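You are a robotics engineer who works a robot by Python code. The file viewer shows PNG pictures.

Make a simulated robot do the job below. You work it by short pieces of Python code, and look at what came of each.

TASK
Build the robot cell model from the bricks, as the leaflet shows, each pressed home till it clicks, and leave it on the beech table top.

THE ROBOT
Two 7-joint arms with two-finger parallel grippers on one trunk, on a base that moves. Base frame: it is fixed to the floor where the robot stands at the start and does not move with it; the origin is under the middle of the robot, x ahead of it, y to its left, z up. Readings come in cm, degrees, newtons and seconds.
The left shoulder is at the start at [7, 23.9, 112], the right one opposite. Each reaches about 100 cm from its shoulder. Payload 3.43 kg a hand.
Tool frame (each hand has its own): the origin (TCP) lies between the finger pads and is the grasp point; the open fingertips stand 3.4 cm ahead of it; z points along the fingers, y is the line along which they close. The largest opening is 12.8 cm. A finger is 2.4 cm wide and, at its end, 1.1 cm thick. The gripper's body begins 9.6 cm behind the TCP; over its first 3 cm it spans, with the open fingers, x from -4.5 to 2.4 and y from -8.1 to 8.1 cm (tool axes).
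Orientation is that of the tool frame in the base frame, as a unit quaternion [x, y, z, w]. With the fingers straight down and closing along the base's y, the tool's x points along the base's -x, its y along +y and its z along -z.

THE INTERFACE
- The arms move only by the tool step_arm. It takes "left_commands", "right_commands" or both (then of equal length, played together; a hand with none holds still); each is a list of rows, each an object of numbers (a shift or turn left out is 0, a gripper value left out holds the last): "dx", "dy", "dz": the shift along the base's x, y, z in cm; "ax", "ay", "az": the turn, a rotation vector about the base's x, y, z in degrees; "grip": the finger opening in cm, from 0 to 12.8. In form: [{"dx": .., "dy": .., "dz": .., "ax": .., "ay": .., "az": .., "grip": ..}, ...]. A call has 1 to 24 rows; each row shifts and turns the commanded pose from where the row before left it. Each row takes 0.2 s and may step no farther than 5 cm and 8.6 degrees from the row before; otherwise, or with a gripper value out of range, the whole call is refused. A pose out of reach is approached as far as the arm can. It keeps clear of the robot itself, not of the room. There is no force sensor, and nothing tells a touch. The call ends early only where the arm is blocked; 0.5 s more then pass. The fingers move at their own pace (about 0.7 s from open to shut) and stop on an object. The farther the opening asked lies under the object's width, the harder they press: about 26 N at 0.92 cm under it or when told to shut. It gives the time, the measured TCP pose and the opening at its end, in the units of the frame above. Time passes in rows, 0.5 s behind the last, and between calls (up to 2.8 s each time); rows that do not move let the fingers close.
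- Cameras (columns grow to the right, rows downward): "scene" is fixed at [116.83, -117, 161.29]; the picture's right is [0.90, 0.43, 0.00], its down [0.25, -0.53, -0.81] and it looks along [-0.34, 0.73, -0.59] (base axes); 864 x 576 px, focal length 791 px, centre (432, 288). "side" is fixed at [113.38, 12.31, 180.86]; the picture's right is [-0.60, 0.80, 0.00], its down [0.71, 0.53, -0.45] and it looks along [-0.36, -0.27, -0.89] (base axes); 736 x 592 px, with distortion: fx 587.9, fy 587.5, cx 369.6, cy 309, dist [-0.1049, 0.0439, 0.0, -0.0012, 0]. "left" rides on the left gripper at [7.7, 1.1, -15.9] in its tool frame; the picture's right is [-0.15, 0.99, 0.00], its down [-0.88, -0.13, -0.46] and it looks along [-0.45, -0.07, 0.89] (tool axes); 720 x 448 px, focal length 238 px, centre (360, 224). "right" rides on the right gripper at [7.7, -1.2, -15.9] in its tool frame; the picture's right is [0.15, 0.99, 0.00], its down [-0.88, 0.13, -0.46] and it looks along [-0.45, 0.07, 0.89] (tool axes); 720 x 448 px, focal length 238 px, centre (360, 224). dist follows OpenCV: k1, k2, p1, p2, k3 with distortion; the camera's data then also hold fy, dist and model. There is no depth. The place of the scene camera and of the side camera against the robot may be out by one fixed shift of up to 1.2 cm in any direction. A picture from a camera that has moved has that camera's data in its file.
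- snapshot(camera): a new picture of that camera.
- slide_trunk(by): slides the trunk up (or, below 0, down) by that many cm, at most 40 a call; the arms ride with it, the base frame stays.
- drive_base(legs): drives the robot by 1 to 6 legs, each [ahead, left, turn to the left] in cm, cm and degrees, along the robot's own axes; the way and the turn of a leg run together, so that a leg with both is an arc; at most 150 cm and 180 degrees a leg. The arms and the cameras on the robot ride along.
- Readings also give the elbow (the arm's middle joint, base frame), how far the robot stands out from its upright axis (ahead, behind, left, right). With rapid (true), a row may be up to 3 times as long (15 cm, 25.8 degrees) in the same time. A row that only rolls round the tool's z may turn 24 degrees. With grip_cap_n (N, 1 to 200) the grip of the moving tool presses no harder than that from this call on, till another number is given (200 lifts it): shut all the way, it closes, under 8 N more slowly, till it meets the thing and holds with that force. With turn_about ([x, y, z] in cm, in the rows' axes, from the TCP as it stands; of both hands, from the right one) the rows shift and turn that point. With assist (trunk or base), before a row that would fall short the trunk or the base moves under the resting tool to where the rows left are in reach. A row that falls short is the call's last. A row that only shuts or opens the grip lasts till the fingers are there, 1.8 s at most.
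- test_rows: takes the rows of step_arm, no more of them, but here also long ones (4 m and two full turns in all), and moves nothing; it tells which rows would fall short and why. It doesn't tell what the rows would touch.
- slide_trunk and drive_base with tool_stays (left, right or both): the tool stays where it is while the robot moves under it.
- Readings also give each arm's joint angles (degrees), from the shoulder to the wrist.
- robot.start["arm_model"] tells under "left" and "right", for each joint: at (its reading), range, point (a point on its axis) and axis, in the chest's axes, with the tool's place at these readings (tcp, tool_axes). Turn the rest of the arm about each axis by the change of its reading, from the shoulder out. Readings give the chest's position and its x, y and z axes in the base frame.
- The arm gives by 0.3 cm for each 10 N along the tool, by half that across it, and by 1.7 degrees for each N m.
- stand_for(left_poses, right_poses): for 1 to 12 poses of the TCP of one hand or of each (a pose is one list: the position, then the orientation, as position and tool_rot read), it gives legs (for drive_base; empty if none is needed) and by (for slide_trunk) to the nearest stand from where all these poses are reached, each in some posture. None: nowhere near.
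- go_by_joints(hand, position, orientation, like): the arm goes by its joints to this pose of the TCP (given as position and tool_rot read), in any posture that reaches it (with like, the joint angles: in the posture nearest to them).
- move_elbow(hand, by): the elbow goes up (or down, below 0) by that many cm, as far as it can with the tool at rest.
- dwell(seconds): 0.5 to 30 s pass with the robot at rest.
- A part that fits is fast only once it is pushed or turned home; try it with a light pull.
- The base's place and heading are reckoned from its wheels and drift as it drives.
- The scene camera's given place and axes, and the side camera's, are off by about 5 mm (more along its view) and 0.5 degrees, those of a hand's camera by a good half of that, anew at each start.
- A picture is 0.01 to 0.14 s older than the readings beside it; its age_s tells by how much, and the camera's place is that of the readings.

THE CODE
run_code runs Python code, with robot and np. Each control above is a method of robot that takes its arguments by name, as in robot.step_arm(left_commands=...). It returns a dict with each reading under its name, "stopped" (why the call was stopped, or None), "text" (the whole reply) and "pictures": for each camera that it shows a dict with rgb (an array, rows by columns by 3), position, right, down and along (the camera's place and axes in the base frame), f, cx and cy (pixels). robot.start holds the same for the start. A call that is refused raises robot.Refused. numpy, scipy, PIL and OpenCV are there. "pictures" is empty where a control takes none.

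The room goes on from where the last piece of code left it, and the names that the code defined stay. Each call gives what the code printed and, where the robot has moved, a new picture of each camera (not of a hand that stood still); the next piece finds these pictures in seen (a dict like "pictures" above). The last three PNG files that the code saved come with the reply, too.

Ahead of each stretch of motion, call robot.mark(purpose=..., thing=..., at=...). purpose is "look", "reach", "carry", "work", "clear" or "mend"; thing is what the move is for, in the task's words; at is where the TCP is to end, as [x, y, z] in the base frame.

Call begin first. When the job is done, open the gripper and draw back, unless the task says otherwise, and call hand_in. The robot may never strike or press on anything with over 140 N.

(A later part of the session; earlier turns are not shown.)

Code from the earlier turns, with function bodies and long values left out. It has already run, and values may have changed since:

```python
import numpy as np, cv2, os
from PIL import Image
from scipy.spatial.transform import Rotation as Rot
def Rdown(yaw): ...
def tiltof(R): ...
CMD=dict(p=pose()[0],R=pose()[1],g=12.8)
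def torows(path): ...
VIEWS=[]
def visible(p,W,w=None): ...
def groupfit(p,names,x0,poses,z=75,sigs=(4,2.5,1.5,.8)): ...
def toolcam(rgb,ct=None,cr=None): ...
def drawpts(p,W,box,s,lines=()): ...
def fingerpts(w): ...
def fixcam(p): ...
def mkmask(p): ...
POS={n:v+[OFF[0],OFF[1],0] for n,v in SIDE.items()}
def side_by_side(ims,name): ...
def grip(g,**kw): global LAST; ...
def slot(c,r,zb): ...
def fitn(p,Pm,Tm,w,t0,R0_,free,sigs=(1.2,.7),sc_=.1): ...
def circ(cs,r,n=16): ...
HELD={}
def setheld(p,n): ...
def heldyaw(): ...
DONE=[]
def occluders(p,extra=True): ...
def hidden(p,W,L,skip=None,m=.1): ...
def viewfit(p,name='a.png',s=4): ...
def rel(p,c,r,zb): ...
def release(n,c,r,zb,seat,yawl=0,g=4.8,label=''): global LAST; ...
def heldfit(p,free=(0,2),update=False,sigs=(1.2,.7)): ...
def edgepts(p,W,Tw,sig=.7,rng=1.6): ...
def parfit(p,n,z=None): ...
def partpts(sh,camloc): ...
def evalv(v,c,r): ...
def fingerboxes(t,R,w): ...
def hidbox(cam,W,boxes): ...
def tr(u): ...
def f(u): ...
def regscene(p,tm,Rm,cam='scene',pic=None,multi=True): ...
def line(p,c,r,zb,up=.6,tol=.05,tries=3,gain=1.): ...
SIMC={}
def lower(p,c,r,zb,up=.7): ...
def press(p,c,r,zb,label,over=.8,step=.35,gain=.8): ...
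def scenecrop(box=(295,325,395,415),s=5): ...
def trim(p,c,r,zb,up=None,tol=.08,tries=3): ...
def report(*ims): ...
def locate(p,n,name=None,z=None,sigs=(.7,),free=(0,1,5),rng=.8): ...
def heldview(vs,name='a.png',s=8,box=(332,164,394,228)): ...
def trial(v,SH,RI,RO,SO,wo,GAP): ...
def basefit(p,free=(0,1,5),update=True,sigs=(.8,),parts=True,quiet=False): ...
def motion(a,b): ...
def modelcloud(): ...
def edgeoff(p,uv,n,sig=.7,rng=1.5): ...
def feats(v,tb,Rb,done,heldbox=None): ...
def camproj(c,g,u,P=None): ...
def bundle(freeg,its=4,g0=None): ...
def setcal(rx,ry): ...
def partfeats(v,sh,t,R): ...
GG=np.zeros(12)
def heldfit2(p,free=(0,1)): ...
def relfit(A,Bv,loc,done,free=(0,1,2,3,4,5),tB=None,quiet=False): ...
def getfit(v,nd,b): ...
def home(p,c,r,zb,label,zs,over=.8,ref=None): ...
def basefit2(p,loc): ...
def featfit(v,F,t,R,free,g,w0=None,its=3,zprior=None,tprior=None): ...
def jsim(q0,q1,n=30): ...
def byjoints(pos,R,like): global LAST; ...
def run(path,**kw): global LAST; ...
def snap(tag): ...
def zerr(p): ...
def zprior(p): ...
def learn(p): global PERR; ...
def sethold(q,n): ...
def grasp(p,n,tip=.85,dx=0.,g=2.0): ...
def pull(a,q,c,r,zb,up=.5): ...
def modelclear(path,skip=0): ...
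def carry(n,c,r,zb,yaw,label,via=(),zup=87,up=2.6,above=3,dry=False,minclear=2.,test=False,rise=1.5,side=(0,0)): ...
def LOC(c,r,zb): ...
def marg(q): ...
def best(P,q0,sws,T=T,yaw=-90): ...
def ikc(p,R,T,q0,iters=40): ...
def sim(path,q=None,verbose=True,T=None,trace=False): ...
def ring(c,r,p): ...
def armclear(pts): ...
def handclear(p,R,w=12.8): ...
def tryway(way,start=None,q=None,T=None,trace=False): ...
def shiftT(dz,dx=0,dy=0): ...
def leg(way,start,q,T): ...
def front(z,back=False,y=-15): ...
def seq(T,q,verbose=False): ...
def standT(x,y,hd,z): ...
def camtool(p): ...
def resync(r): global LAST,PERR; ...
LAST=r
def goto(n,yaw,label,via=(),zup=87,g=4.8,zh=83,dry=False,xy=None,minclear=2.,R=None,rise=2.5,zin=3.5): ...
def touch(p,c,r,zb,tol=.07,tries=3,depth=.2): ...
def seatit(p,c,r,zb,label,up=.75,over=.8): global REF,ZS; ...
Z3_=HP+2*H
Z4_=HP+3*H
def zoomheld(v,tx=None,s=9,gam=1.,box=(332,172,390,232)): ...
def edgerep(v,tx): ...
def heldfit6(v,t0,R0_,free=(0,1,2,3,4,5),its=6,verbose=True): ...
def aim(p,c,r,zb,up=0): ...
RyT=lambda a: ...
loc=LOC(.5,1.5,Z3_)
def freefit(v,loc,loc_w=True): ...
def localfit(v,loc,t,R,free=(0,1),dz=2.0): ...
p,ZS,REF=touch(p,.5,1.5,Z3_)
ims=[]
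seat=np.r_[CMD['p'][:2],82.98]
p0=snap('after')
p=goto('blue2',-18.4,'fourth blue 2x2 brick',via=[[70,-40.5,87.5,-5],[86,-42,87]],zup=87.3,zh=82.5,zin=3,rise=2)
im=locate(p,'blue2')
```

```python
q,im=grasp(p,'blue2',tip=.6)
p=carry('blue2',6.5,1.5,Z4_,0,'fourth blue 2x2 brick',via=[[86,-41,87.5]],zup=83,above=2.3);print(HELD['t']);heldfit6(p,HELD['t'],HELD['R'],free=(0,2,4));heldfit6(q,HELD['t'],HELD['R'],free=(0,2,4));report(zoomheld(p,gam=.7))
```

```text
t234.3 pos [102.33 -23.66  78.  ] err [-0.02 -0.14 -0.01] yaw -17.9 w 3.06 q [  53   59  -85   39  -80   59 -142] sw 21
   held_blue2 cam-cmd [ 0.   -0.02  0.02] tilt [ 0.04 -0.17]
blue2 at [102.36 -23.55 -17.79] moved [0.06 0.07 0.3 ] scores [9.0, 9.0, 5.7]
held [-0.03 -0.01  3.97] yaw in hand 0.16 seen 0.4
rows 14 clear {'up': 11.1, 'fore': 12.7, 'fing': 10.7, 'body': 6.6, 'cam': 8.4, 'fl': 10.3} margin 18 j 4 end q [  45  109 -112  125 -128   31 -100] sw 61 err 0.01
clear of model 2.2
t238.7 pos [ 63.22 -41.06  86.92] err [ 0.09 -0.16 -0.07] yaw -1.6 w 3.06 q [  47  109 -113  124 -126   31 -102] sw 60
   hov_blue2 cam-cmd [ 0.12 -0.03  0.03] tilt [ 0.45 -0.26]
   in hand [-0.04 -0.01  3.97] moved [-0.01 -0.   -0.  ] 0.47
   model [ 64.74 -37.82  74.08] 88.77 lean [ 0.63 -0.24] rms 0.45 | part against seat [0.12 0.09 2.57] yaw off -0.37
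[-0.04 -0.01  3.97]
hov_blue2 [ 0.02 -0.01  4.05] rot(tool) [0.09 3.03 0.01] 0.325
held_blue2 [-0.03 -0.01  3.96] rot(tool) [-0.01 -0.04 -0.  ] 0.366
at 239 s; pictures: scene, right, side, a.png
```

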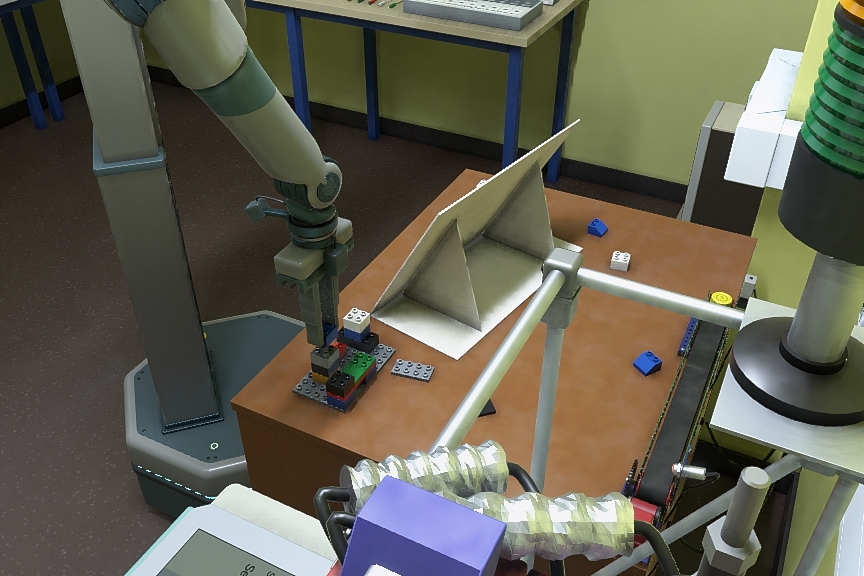

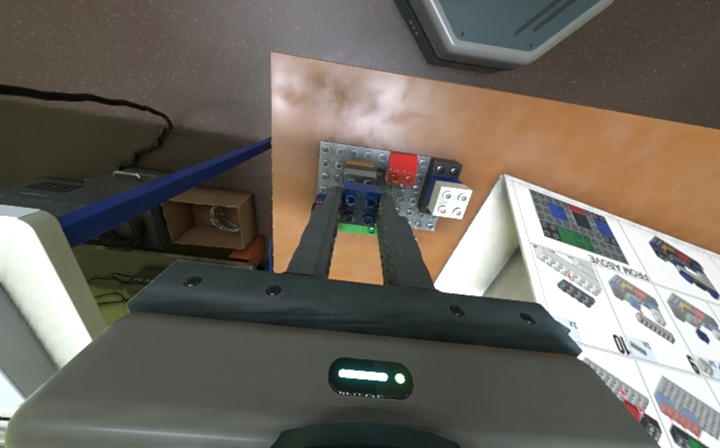

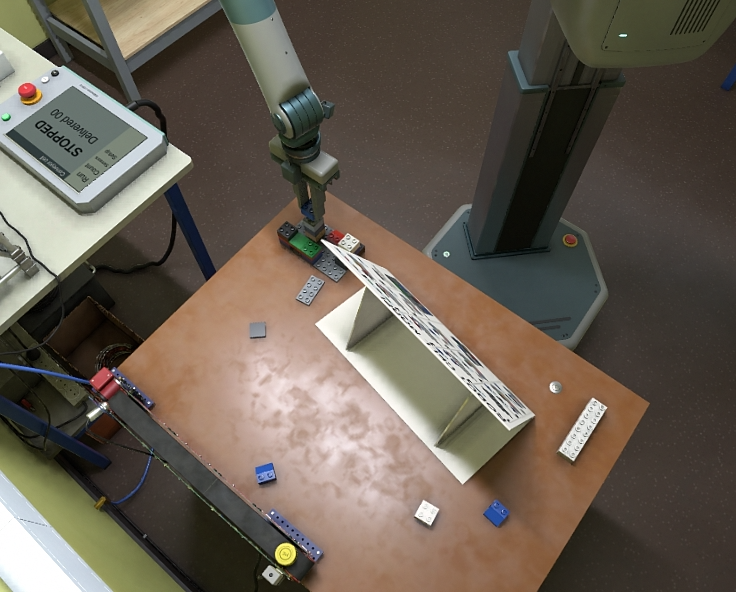

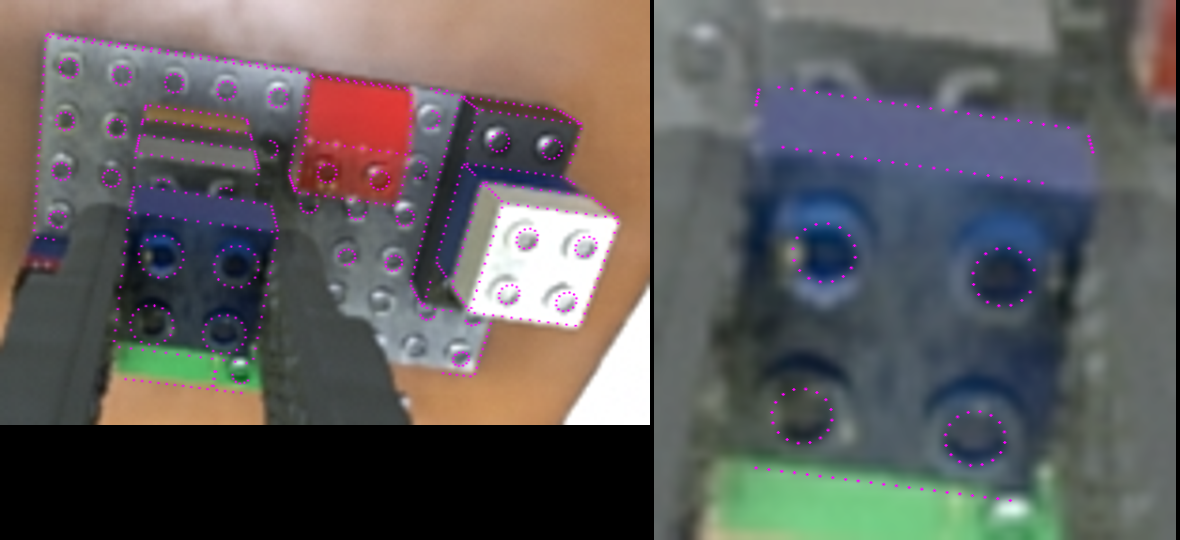

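```python
def seatcheck(v,loc,show=True,box=(332,150,390,200)):
    out=[]
    t0,R0_=v['fit3'];s0=v['R'].T@(t0+R0_@loc-v['t']);ry=s0-camtool(v);ry/=ry[2]
    for t,R in (v['fit3'],freefit(v,loc)):
        sB,F,t2,R2,s=localfit(v,loc,t,R);sg=v['R'].T@(t+R@loc-v['t']);sg=sg-ry*(sg[2]-s0[2]);sl=sB-ry*(sB[2]-s0[2]);print('   global',sg,'local',sl,len(F[0]),round(s,2));out.append((sg,sl))
    uv=camproj(dict(v=v,t=t2,R=R2,F=F),GG,np.zeros(6));x0,y0,x1,y1=box;s=10
    a=np.asarray(v['rgb'])[y0:y1,x0:x1].astype(float);a=(255*(a/255)**.6).astype(np.uint8);a=cv2.resize(a,None,fx=s,fy=s,interpolation=cv2.INTER_CUBIC)
    for (u,w) in uv: cv2.circle(a,(int(((u-x0+.5)*s-.5)*16),int(((w-y0+.5)*s-.5)*16)),24,(255,0,255),-1,cv2.LINE_AA,4)
    Image.fromarray(a).save('z1.png');return out
loc=LOC(6.5,1.5,Z4_);seatcheck(p,loc)
```

```text
free fit [ 64.68 -37.8   74.04] lean [ 2.07 -0.33] 0.439 seat in tool [ 0.06 -0.11  6.54] -> [-0.06 -0.11  6.54]
   global [ 0.06 -0.11  6.54] local [ 0.03 -0.12  6.54] 43 0.38
   global [-0.06 -0.11  6.54] local [-0.05 -0.11  6.54] 42 0.39
at 239 s; pictures: z1.png
```

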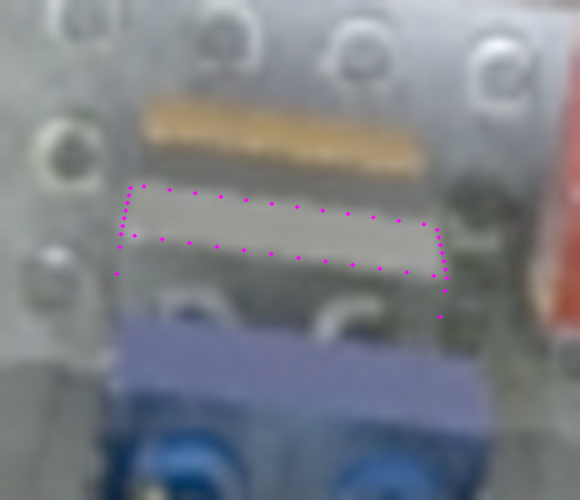

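```python
def zcorr(p,e):
    ry=HELD['t']-camtool(p);ry/=ry[2];ry[1]=0;HELD['t']=HELD['t']+e*ry
zcorr(p,.12);BIAS=np.array([.07,-.01,0])
seat,ok,q=seatit(p,6.5,1.5,Z4_,'fourth blue 2x2 brick');print(seat,ok);report(scenecrop((280,300,380,410)))
```

```text
t239.7 pos [ 63.15 -41.09  85.29] err [ 0.11 -0.09 -0.  ] yaw -1.3 w 3.06 q [  48  107 -116  123 -130   30  -99] sw 62
   low cam-cmd [ 0.07 -0.12  0.05] tilt [ 0.14 -0.4 ]
   model [ 64.69 -37.95  74.06] 88.47 lean [ 0.62 -0.21] rms 0.42 | part against seat [0.04 0.04 0.78] yaw off 0.29
t240.8 pos [ 63.04 -41.21  84.9 ] err [ 0.03 -0.18  0.19] yaw -1.7 w 3.06 q [  48  107 -117  122 -130   29  -98] sw 63
   touch cam-cmd [ 0.14 -0.13  0.43] tilt [ 0.19 -0.46]
   model [ 64.82 -37.87  74.15] 88.68 lean [ 0.53 -0.73] rms 0.46 | part against seat [-0.05 -0.01  0.52] yaw off -0.31
   low touch model lean [-0.2  -0.75] z 0.27 seat in tool [ 0.02 -0.04  4.87] -> [ 0.02 -0.02  4.46] rms 0.13
   in contact, off by [0.04 0.01 0.36] z corr 0.01
t241.7 pos [ 62.92 -41.34  84.44] err [-0.09 -0.31  0.73] yaw -1.8 w 3.06 q [  48  106 -118  122 -131   28  -97] sw 64
   press cam-cmd [-0.   -0.24  0.88] tilt [ 0.18 -0.57]
   model [ 64.73 -37.93  74.09] 88.67 lean [ 0.01 -1.06] rms 0.44 | part against seat [-0.05 -0.02  0.06] yaw off -0.31
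   low press model lean [-0.8  -1.34] z 0.12 seat in tool [ 0.02 -0.04  4.87] -> [ 0.   -0.02  4.12] rms 0.13
   in hand [-0.1   0.01  4.1 ] moved [-0.01  0.01  0.  ] 0.38
   gap 0.02 slip sign 0.01
t242.7 pos [ 62.89 -41.14  85.09] err [-0.12 -0.11  0.04] yaw -1.7 w 3.06 q [  48  107 -116  123 -131   29  -98] sw 63
   pull cam-cmd [ 0.03 -0.03  0.08] tilt [ 0.19 -0.33]
   model [ 64.74 -37.76  74.63] 88.82 lean [ 0.1 -0.9] rms 0.43 | part against seat [-0.05 -0.01  0.05] yaw off -0.32
hand rose 0.59 model scale 0.9991 shift [ 0.03 -0.02] 0.99 HOLDS
[ 63.01 -41.03  84.47] True
at 243 s; pictures: scene, right, side, a.png
```

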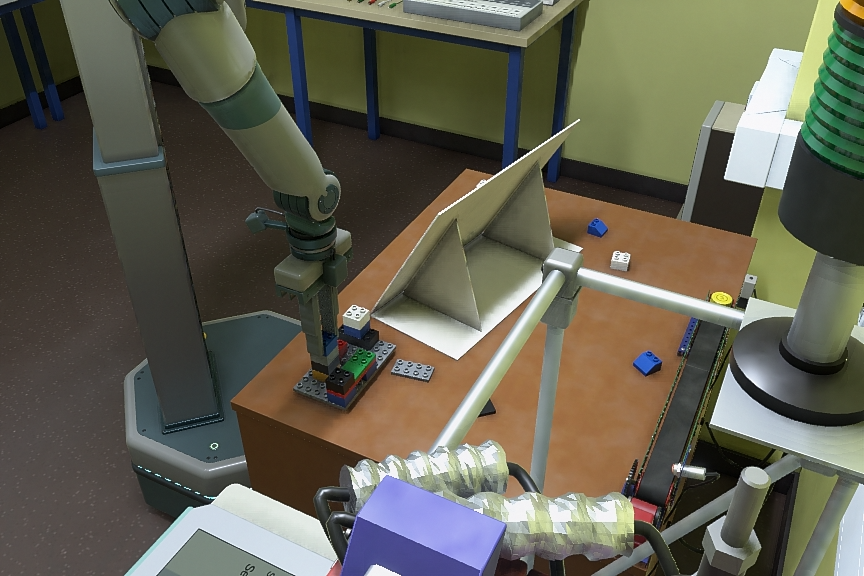

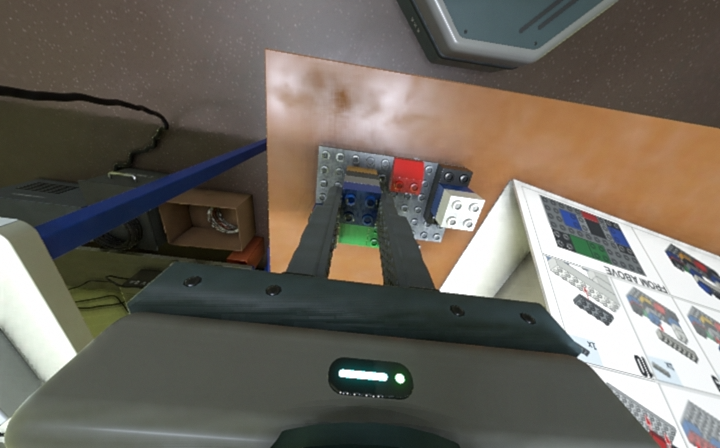

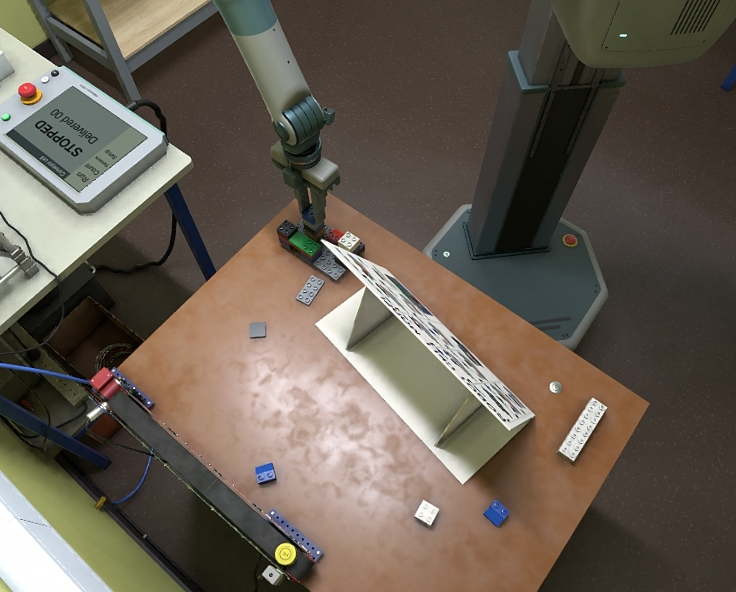

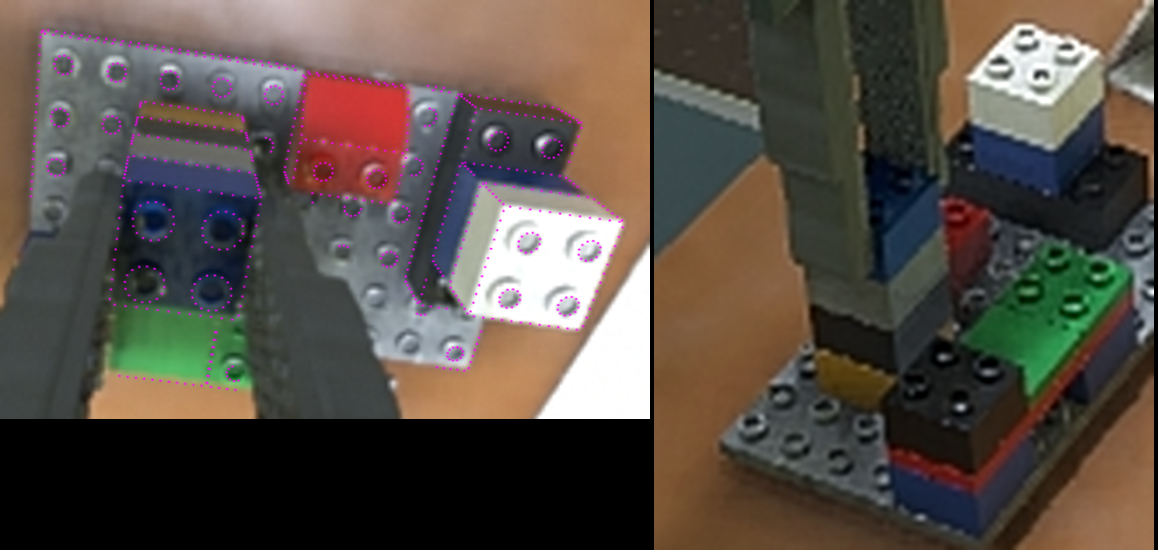

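```python
release('blue2',6.5,1.5,Z4_,seat,label='fourth blue 2x2 brick');BIAS=np.zeros(3)
print(POS['white1'],POS['bs2'],POS['bs1'])
for yw in (-83.2,6.8):
    path=goto('white1',yw,'second white 2x2 brick',via=[[84,-43,88.5],[96,-25,89]],zup=88.5,zh=83,zin=4,rise=2,dry=True)
    q_=sim(path,verbose=False);sim([(np.r_[POS['white1'][:2],z],Rdown(yw),4.8) for z in (81,79.5,78.0)],q=q_)
path=goto('white1',-83.2,'second white 2x2 brick',via=[[84,-43,88.5],[96,-25,89]],zup=88.5,zh=83,zin=4,rise=2,dry=True);sim(path,trace=True)
print(robot.test_rows(right_commands=torows(path[::-2][::-1]+[(np.r_[POS['white1'][:2],78],Rdown(-83.2),4.8)]))['text'])
```

```text
released blue2 4.75 None
[96.99 10.46  6.76] [89.83 20.52 -7.12] [ 108.22  -16.   -125.68]
rows 21 clear {'up': 8.6, 'fore': 8.6, 'fing': 9.6, 'body': 5.1, 'cam': 6.9, 'fl': 8.4} margin 20 j 4 end q [ 66  33 -83  38 -97  70 -48] sw 1 err 0.01
clear of model 5.3
rows 3 clear {'up': 4.9, 'fore': 4.3, 'fing': 11.9, 'body': 6.5, 'cam': 8.6, 'fl': 8.4} margin 18 j 4 end q [ 63  25 -82  20 -95  66 -58] sw 0 err 0.0
rows 21 clear {'up': 8.4, 'fore': 8.5, 'fing': 11.0, 'body': 7.8, 'cam': 2.9, 'fl': 8.4} margin 20 j 4 end q [  65   33  -82   38  -99   70 -138] sw 0 err 0.01
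clear of model 5.6
rows 3 clear {'up': 4.8, 'fore': 4.3, 'fing': 13.8, 'body': 10.0, 'cam': 2.9, 'fl': 8.4} margin 18 j 4 end q [  62   25  -80   20  -97   66 -148] sw -1 err 0.0
rows 21 clear {'up': 8.6, 'fore': 8.6, 'fing': 9.6, 'body': 5.1, 'cam': 6.9, 'fl': 8.4} margin 20 j 4 end q [ 66  33 -83  38 -97  70 -48] sw 1 err 0.01
clear of model 5.3
     [ 63.01 -41.03  86.05] -1 [  47  108 -114  124 -129   31  -99] [ 57.76 -55.88 139.57] 0.0 9.0
     [ 64.28 -41.15  88.21] -4 [  46  110 -109  124 -122   32 -103] [ 56.81 -56.18 141.17] 0.0 8.9
     [ 68.58 -41.56  88.5 ] -9 [  44  109 -104  118 -110   33 -109] [ 57.75 -55.65 140.86] 0.0 8.3
     [ 73.1  -41.98  88.5 ] -14 [  45  107 -100  111 -100   35 -114] [ 58.86 -55.1  139.82] 0.0 7.9
     [ 77.62 -42.4   88.5 ] -19 [  46  104  -98  104  -91   39 -118] [ 60.11 -54.43 138.4 ] 0.0 7.9
     [ 82.12 -42.07  88.52] -23 [  48  101  -95   96  -86   43 -120] [ 61.72 -53.38 136.61] 0.0 10.1
     [ 85.94 -39.72  88.59] -28 [  50   96  -92   90  -85   48 -116] [ 63.66 -51.83 134.57] 0.0 8.2
     [ 88.62 -36.07  88.69] -33 [  52   92  -89   87  -86   52 -109] [ 65.52 -50.02 132.66] 0.0 6.9
     [ 91.14 -32.29  88.8 ] -38 [  54   88  -87   84  -88   57 -102] [ 67.39 -47.82 130.79] 0.0 7.0
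     [ 93.59 -28.48  88.89] -43 [ 56  83 -85  80 -89  61 -96] [ 69.26 -45.18 129.  ] 0.0 8.6
     [ 95.34 -24.3   88.87] -48 [ 58  78 -84  76 -90  64 -90] [ 70.95 -42.29 127.46] 0.0 9.5
     [ 96.12 -19.84  88.71] -52 [ 60  73 -84  75 -92  66 -82] [ 72.33 -39.42 126.23] 0.0 9.6
     [ 96.27 -15.31  88.45] -57 [ 62  69 -84  73 -94  67 -74] [ 73.45 -36.54 125.17] 0.0 9.0
     [ 96.4  -10.78  88.2 ] -62 [ 63  64 -84  71 -95  69 -66] [ 74.44 -33.32 124.18] 0.0 8.5
     [96.52 -6.25 87.94] -67 [ 64  59 -84  68 -96  70 -59] [ 75.22 -29.75 123.25] 0.0 8.1
     [96.65 -1.72 87.69] -72 [ 65  54 -84  64 -97  71 -53] [ 75.73 -25.84 122.42] 0.0 7.4
     [96.77  2.81 87.43] -77 [ 67  48 -84  59 -98  72 -48] [ 75.89 -21.56 121.68] 0.0 6.5
     [96.89  6.92 87.05] -81 [ 67  42 -84  52 -98  73 -45] [ 75.62 -17.23 121.03] 0.0 5.7
     [96.97  9.73 85.85] -83 [ 67  37 -84  45 -98  72 -44] [ 74.91 -13.55 120.16] 0.0 5.1
     [96.99 10.46 84.01] -83 [ 66  34 -83  40 -97  71 -47] [ 74.2  -11.71 119.11] 0.0 5.2
     [96.99 10.46 83.  ] -83 [ 66  33 -83  38 -97  70 -48] [ 73.85 -11.11 118.56] 0.0 5.5
rows 21 clear {'up': 8.6, 'fore': 8.6, 'fing': 9.6, 'body': 5.1, 'cam': 6.9, 'fl': 8.4} margin 20 j 4 end q [ 66  33 -83  38 -97  70 -48] sw 1 err 0.01
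every row is in reach
at 244 s; pictures: scene, right, side
```

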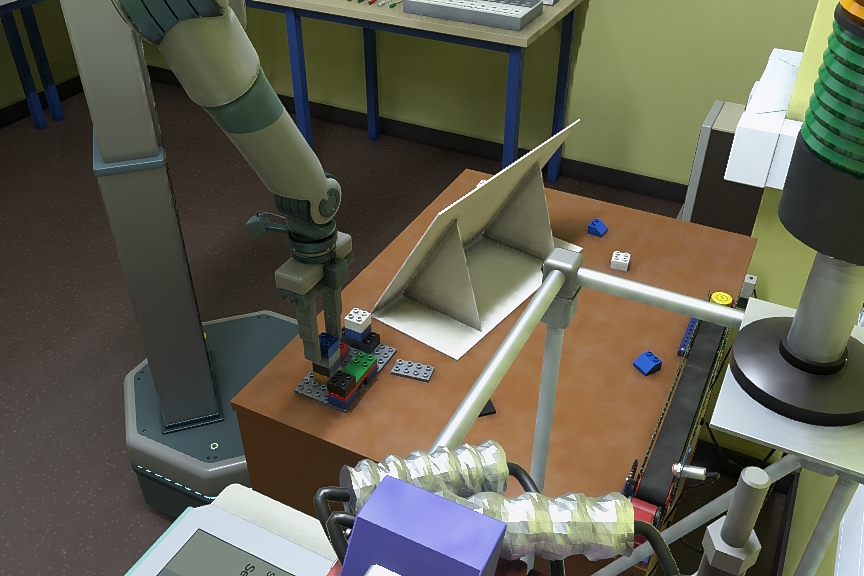

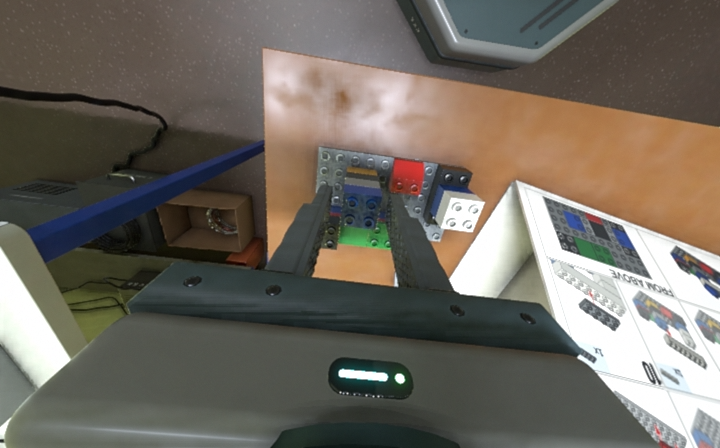

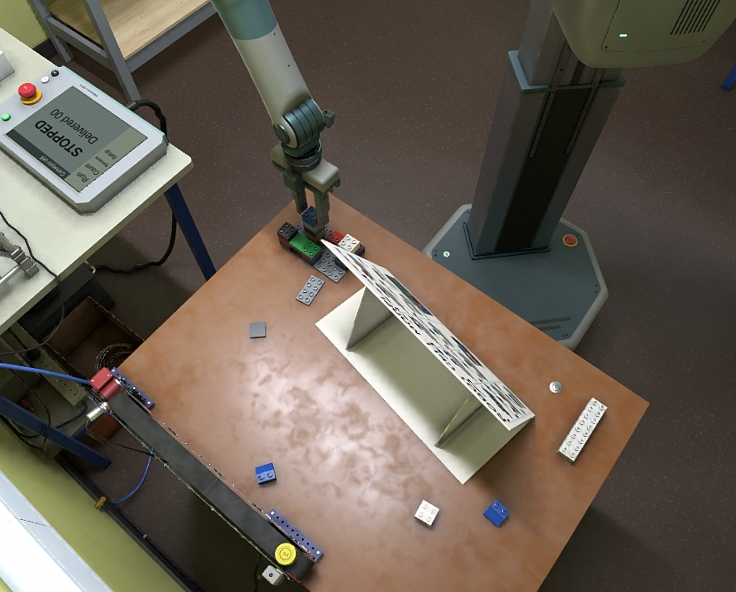

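```python
p=goto('white1',-83.2,'second white 2x2 brick',via=[[84,-43,88.5],[96,-25,89]],zup=88.5,zh=83,zin=4,rise=2);im=locate(p,'white1');Image.fromarray(im).save('a.png');print(LAST['right_elbow'],LAST['chest position'])
sim([(np.r_[POS['white1'][:2],z],Rdown(-83.2),4.8) for z in (81,79.5,78.0)])
```

```text
rows 21 clear {'up': 8.6, 'fore': 8.6, 'fing': 9.6, 'body': 5.1, 'cam': 6.9, 'fl': 8.4} margin 20 j 4 end q [ 66  33 -83  38 -97  70 -48] sw 1 err 0.01
clear of model 5.3
t249.3 pos [97.07 10.34 82.87] err [ 0.08 -0.12 -0.13] yaw -83.2 w 4.75 q [ 66  36 -84  43 -98  70 -45] sw 1
   h_white1 cam-cmd [ 0.27 -0.12  0.1 ] tilt [-0.24  0.09]
white1 at [96.93 10.91  6.03] moved [-0.06  0.45 -0.73] scores [13.0, 8.4, 7.5]
[74.41, -12.69, 118.93] [13.46, -7.26, 133.37]
rows 3 clear {'up': 4.8, 'fore': 4.3, 'fing': 11.8, 'body': 6.4, 'cam': 8.6, 'fl': 8.2} margin 21 j 4 end q [ 63  26 -82  23 -96  66 -57] sw 0 err 0.01
at 249 s; pictures: scene, right, side, a.png
```

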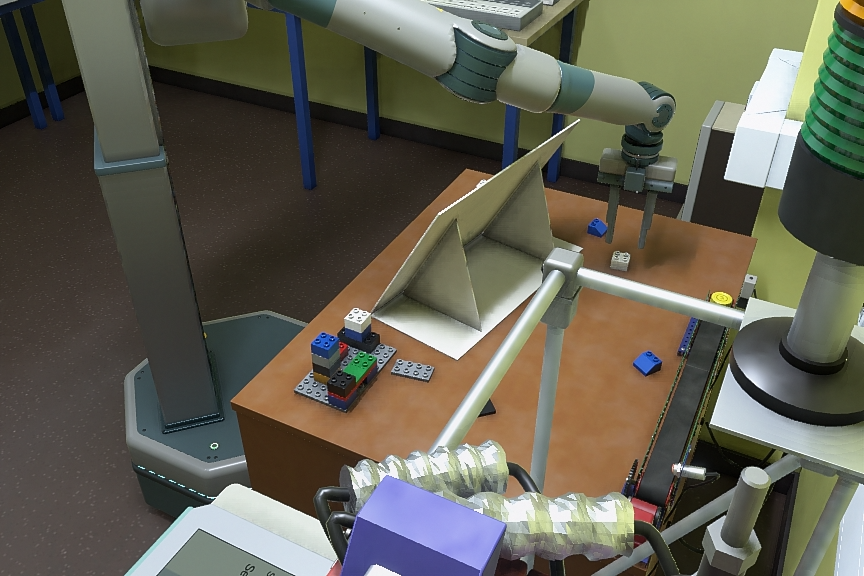

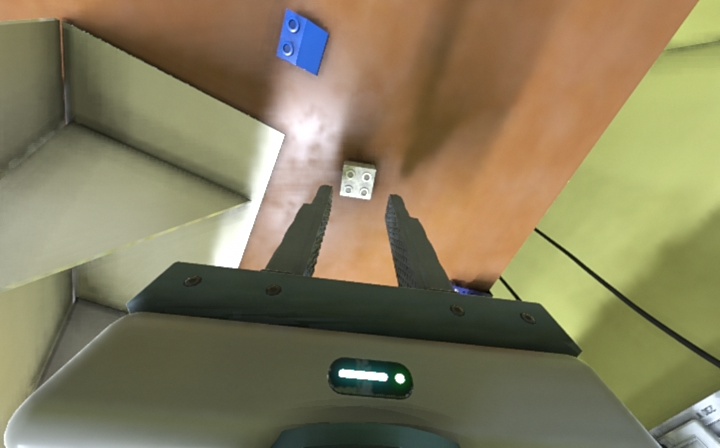

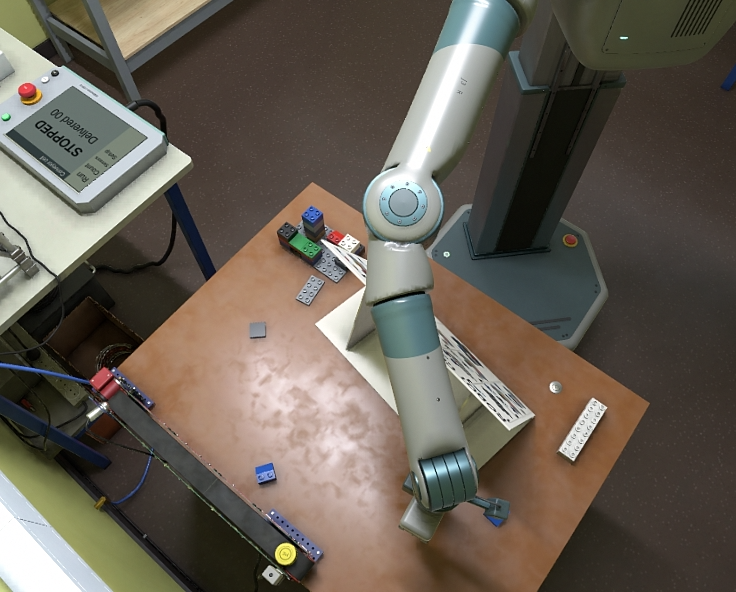

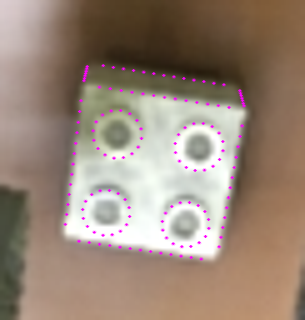

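```python
q,im=grasp(p,'white1',tip=.6);print(SIMC)
viaW=[[96,-25,89.5,-50],[84,-43,90,-25],[68,-41,90,-3]]
path=carry('white1',.5,1.5,Z4_,0,'second white 2x2 brick',via=viaW,zup=86,above=2.3,dry=True,test=True);report(zoomheld(q))
```

```text
t251.5 pos [96.78 10.91 77.88] err [ 0.13 -0.12 -0.07] yaw -83.8 w 3.06 q [ 63  29 -83  29 -97  66 -52] sw 1
   held_white1 cam-cmd [ 0.14 -0.21  0.04] tilt [-0.02  0.05]
white1 at [96.77 10.86  5.78] moved [-0.16 -0.05 -0.24] scores [11.9, 11.9, 7.8]
held [ 0.02 -0.01  3.9 ] yaw in hand 89.72 seen -0.7
{'up': 4.8, 'fore': 4.3, 'fing': 11.3, 'body': 5.9, 'cam': 8.5, 'fl': 7.9}
rows 23 clear {'up': 5.9, 'fore': 5.6, 'fing': 3.9, 'body': 4.8, 'cam': 6.4, 'fl': 7.9} margin 11 j 4 end q [  48  101 -107  131 -131   45  -88] sw 49 err 0.0
clear of model 2.2
every row is in reach
at 252 s; pictures: scene, right, side, a.png
```

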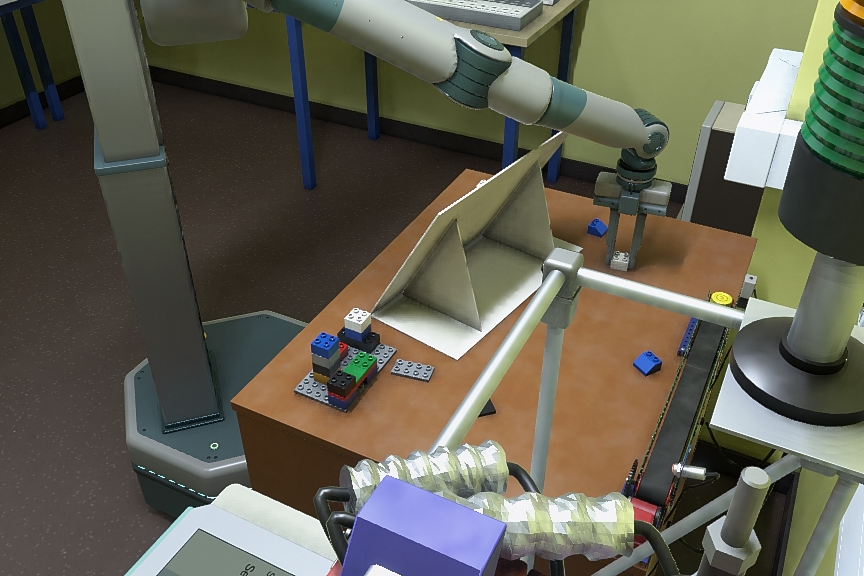

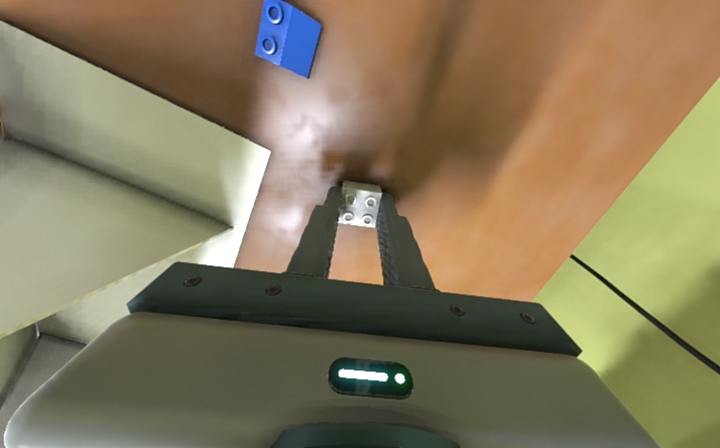

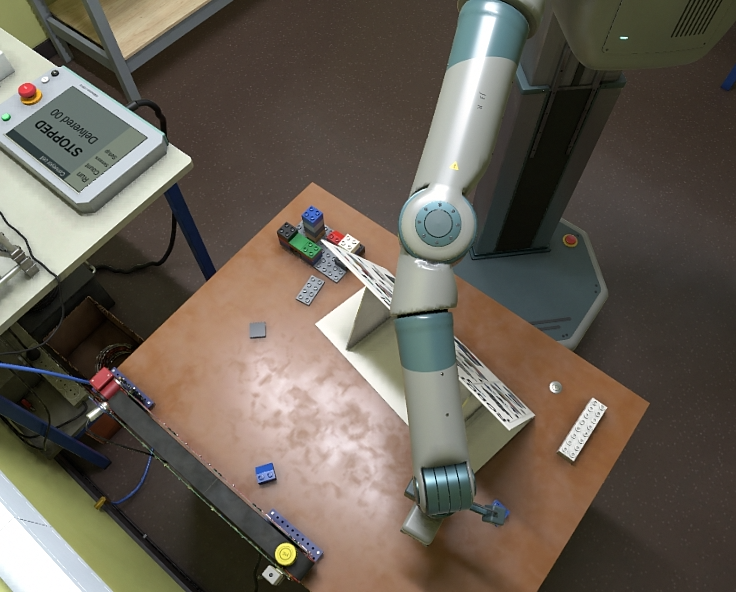

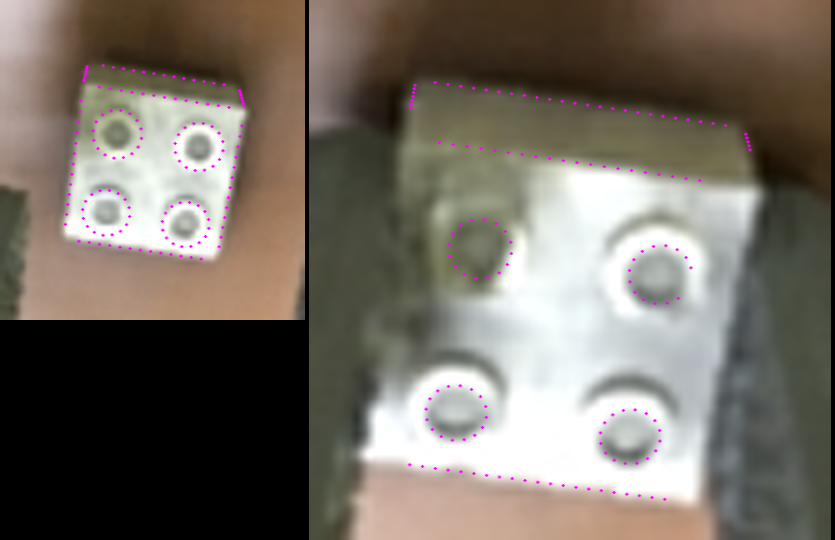

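```python
p=carry('white1',.5,1.5,Z4_,0,'second white 2x2 brick',via=viaW,zup=86,above=2.3);print(HELD['t']);heldfit6(p,HELD['t'],HELD['R'],free=(0,2,4));report(zoomheld(p))
loc=LOC(.5,1.5,Z4_);seatcheck(p,loc)
```

```text
rows 23 clear {'up': 5.9, 'fore': 5.6, 'fing': 3.9, 'body': 4.8, 'cam': 6.4, 'fl': 7.9} margin 11 j 4 end q [  48  101 -107  131 -131   45  -88] sw 49 err 0.0
clear of model 2.2
t257.3 pos [ 63.28 -31.31  86.89] err [ 0.11 -0.1  -0.04] yaw -0.7 w 3.04 q [  47  101 -106  132 -131   44  -88] sw 49
   hov_white1 cam-cmd [ 0.16 -0.09  0.13] tilt [ 0.48 -0.51]
   in hand [ 0.02 -0.02  3.9 ] moved [ 0.   -0.01 -0.  ] 0.45
   model [ 64.96 -37.8   74.1 ] 88.74 lean [ 0.38 -0.09] rms 0.47 | part against seat [-0.26  0.09  2.65] yaw off 0.06
[ 0.02 -0.01  3.9 ]
hov_white1 [ 0.05 -0.01  4.06] rot(tool) [0.05 3.19 0.03] 0.324
   free fit [ 64.88 -37.79  74.03] lean [ 2.24 -0.32] 0.467 seat in tool [-0.27 -0.12  6.54] -> [-0.38 -0.14  6.54]
   global [-0.27 -0.12  6.54] local [-0.27 -0.18  6.54] 40 0.23
   global [-0.38 -0.14  6.54] local [-0.34 -0.17  6.54] 38 0.5
at 257 s; pictures: scene, right, side, a.png, z1.png
```

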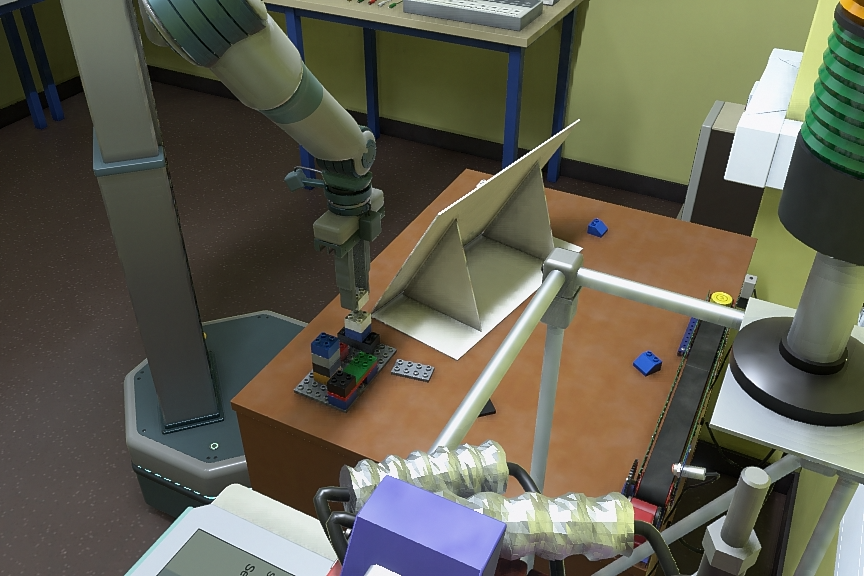

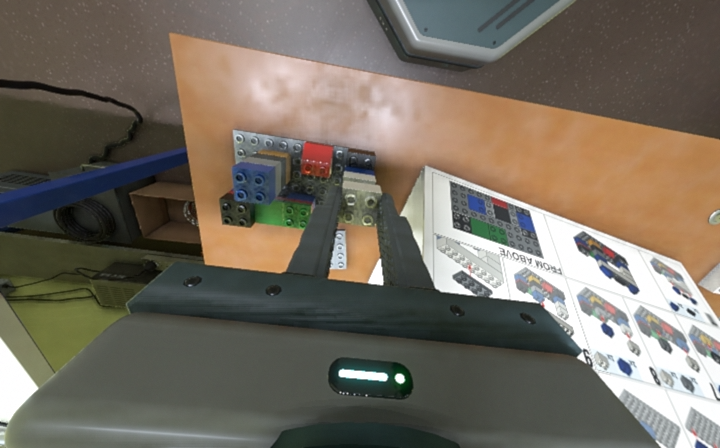

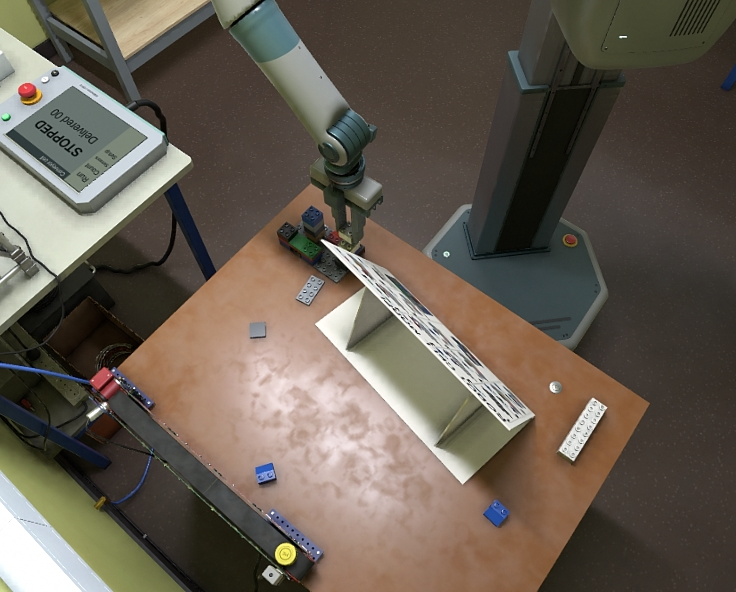

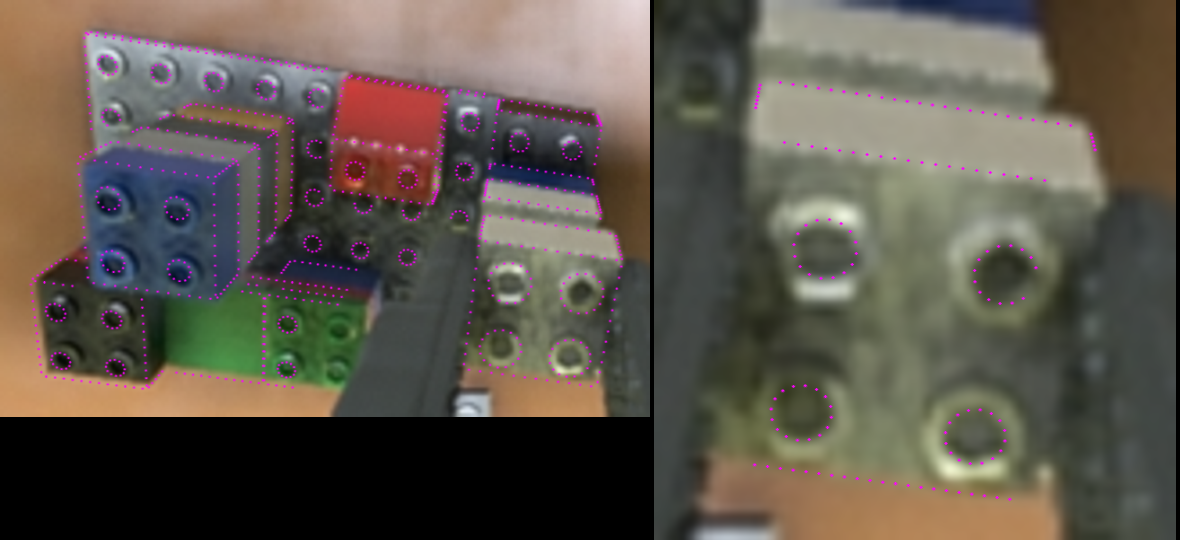

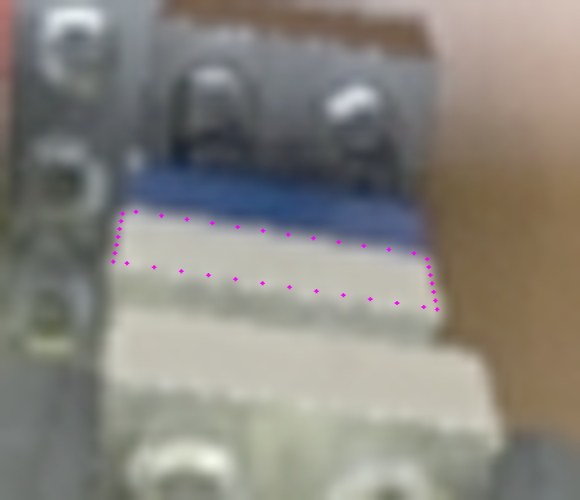

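```python
RxT=lambda a:Rot.from_rotvec([np.radians(a),0,0]).as_matrix()
HELD['L']=RxT(1.5);print(tiltof(Rdown(0)@HELD['L']))
zcorr(p,.12);BIAS=np.array([.05,-.05,0])
seat,ok,q=seatit(p,.5,1.5,Z4_,'second white 2x2 brick');print(seat,ok);report(scenecrop((300,290,400,400)))
```

```text
[-0.   1.5]
t258.3 pos [ 63.65 -31.46  85.  ] err [ 0.21 -0.21 -0.15] yaw -0.8 w 3.04 q [  46   98 -106  130 -133   44  -85] sw 50
   low cam-cmd [0.1 0.  0. ] tilt [0.29 0.95]
   model [ 64.87 -37.64  74.05] 88.83 lean [ 0.46 -0.07] rms 0.47 | part against seat [ 0.05 -0.06  0.67] yaw off 0.09
t259.3 pos [ 63.41 -31.28  84.69] err [ 0.01 -0.08  0.  ] yaw -0.8 w 3.04 q [  46   98 -107  130 -134   44  -84] sw 51
   touch cam-cmd [-0.03  0.03  0.23] tilt [0.26 0.88]
   model [ 64.86 -37.69  74.03] 89.02 lean [1.38 0.21] rms 0.47 | part against seat [-0.19  0.05  0.47] yaw off -0.08
   low touch model lean [0.17 0.42] z -0.02 seat in tool [0.07 0.11 4.68] -> [-0.11  0.    4.53] rms 0.14
   in contact, off by [-0.07  0.04  0.36] z corr 0.15
t260.7 pos [ 63.61 -31.32  84.9 ] err [ 0.14 -0.08  0.06] yaw -0.8 w 3.04 q [  46   98 -106  130 -134   44  -85] sw 51
   touch cam-cmd [ 0.16 -0.16  0.27] tilt [0.34 1.07]
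   model [ 64.94 -37.86  74.07] 89.03 lean [ 1.48 -0.16] rms 0.47 | part against seat [0.01 0.02 0.42] yaw off -0.07
   low touch model lean [0.53 0.04] z 0.08 seat in tool [0.07 0.11 4.68] -> [0.05 0.05 4.57] rms 0.15
   in contact, off by [ 0.1  -0.    0.36] z corr 0.04
t262.2 pos [ 63.31 -31.29  84.87] err [-0.07 -0.05 -0.01] yaw -0.8 w 3.04 q [  46   98 -106  130 -134   44  -85] sw 51
   touch cam-cmd [-0.04 -0.05  0.12] tilt [0.4  0.94]
   model [ 64.77 -37.69  74.01] 88.98 lean [ 1.63 -0.3 ] rms 0.46 | part against seat [-0.1  -0.01  0.31] yaw off -0.17
   low touch model lean [ 0.57 -0.11] z -0.03 seat in tool [0.07 0.11 4.68] -> [-0.1   0.06  4.55] rms 0.14
   in contact, off by [-0.05 -0.02  0.35] z corr -0.02
t263.1 pos [ 63.22 -31.2   84.76] err [-0.16  0.04  0.89] yaw -0.8 w 3.04 q [  46   98 -106  129 -134   44  -84] sw 51
   press cam-cmd [-0.03 -0.06  0.95] tilt [0.16 1.28]
   model [ 64.88 -37.9   73.99] 89.06 lean [1.08 1.  ] rms 0.46 | part against seat [-0.12  0.01  0.31] yaw off -0.24
   low press model lean [-0.16  1.41] z 0.01 seat in tool [0.07 0.11 4.68] -> [-0.09  0.07  4.52] rms 0.15
   in hand [-0.12  0.01  4.2 ] moved [-0.03  0.02 -0.  ] 0.36
   gap 0.32 slip sign 0.03
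[ 63.38 -31.24  84.67] False
at 263 s; pictures: scene, right, side, a.png
```

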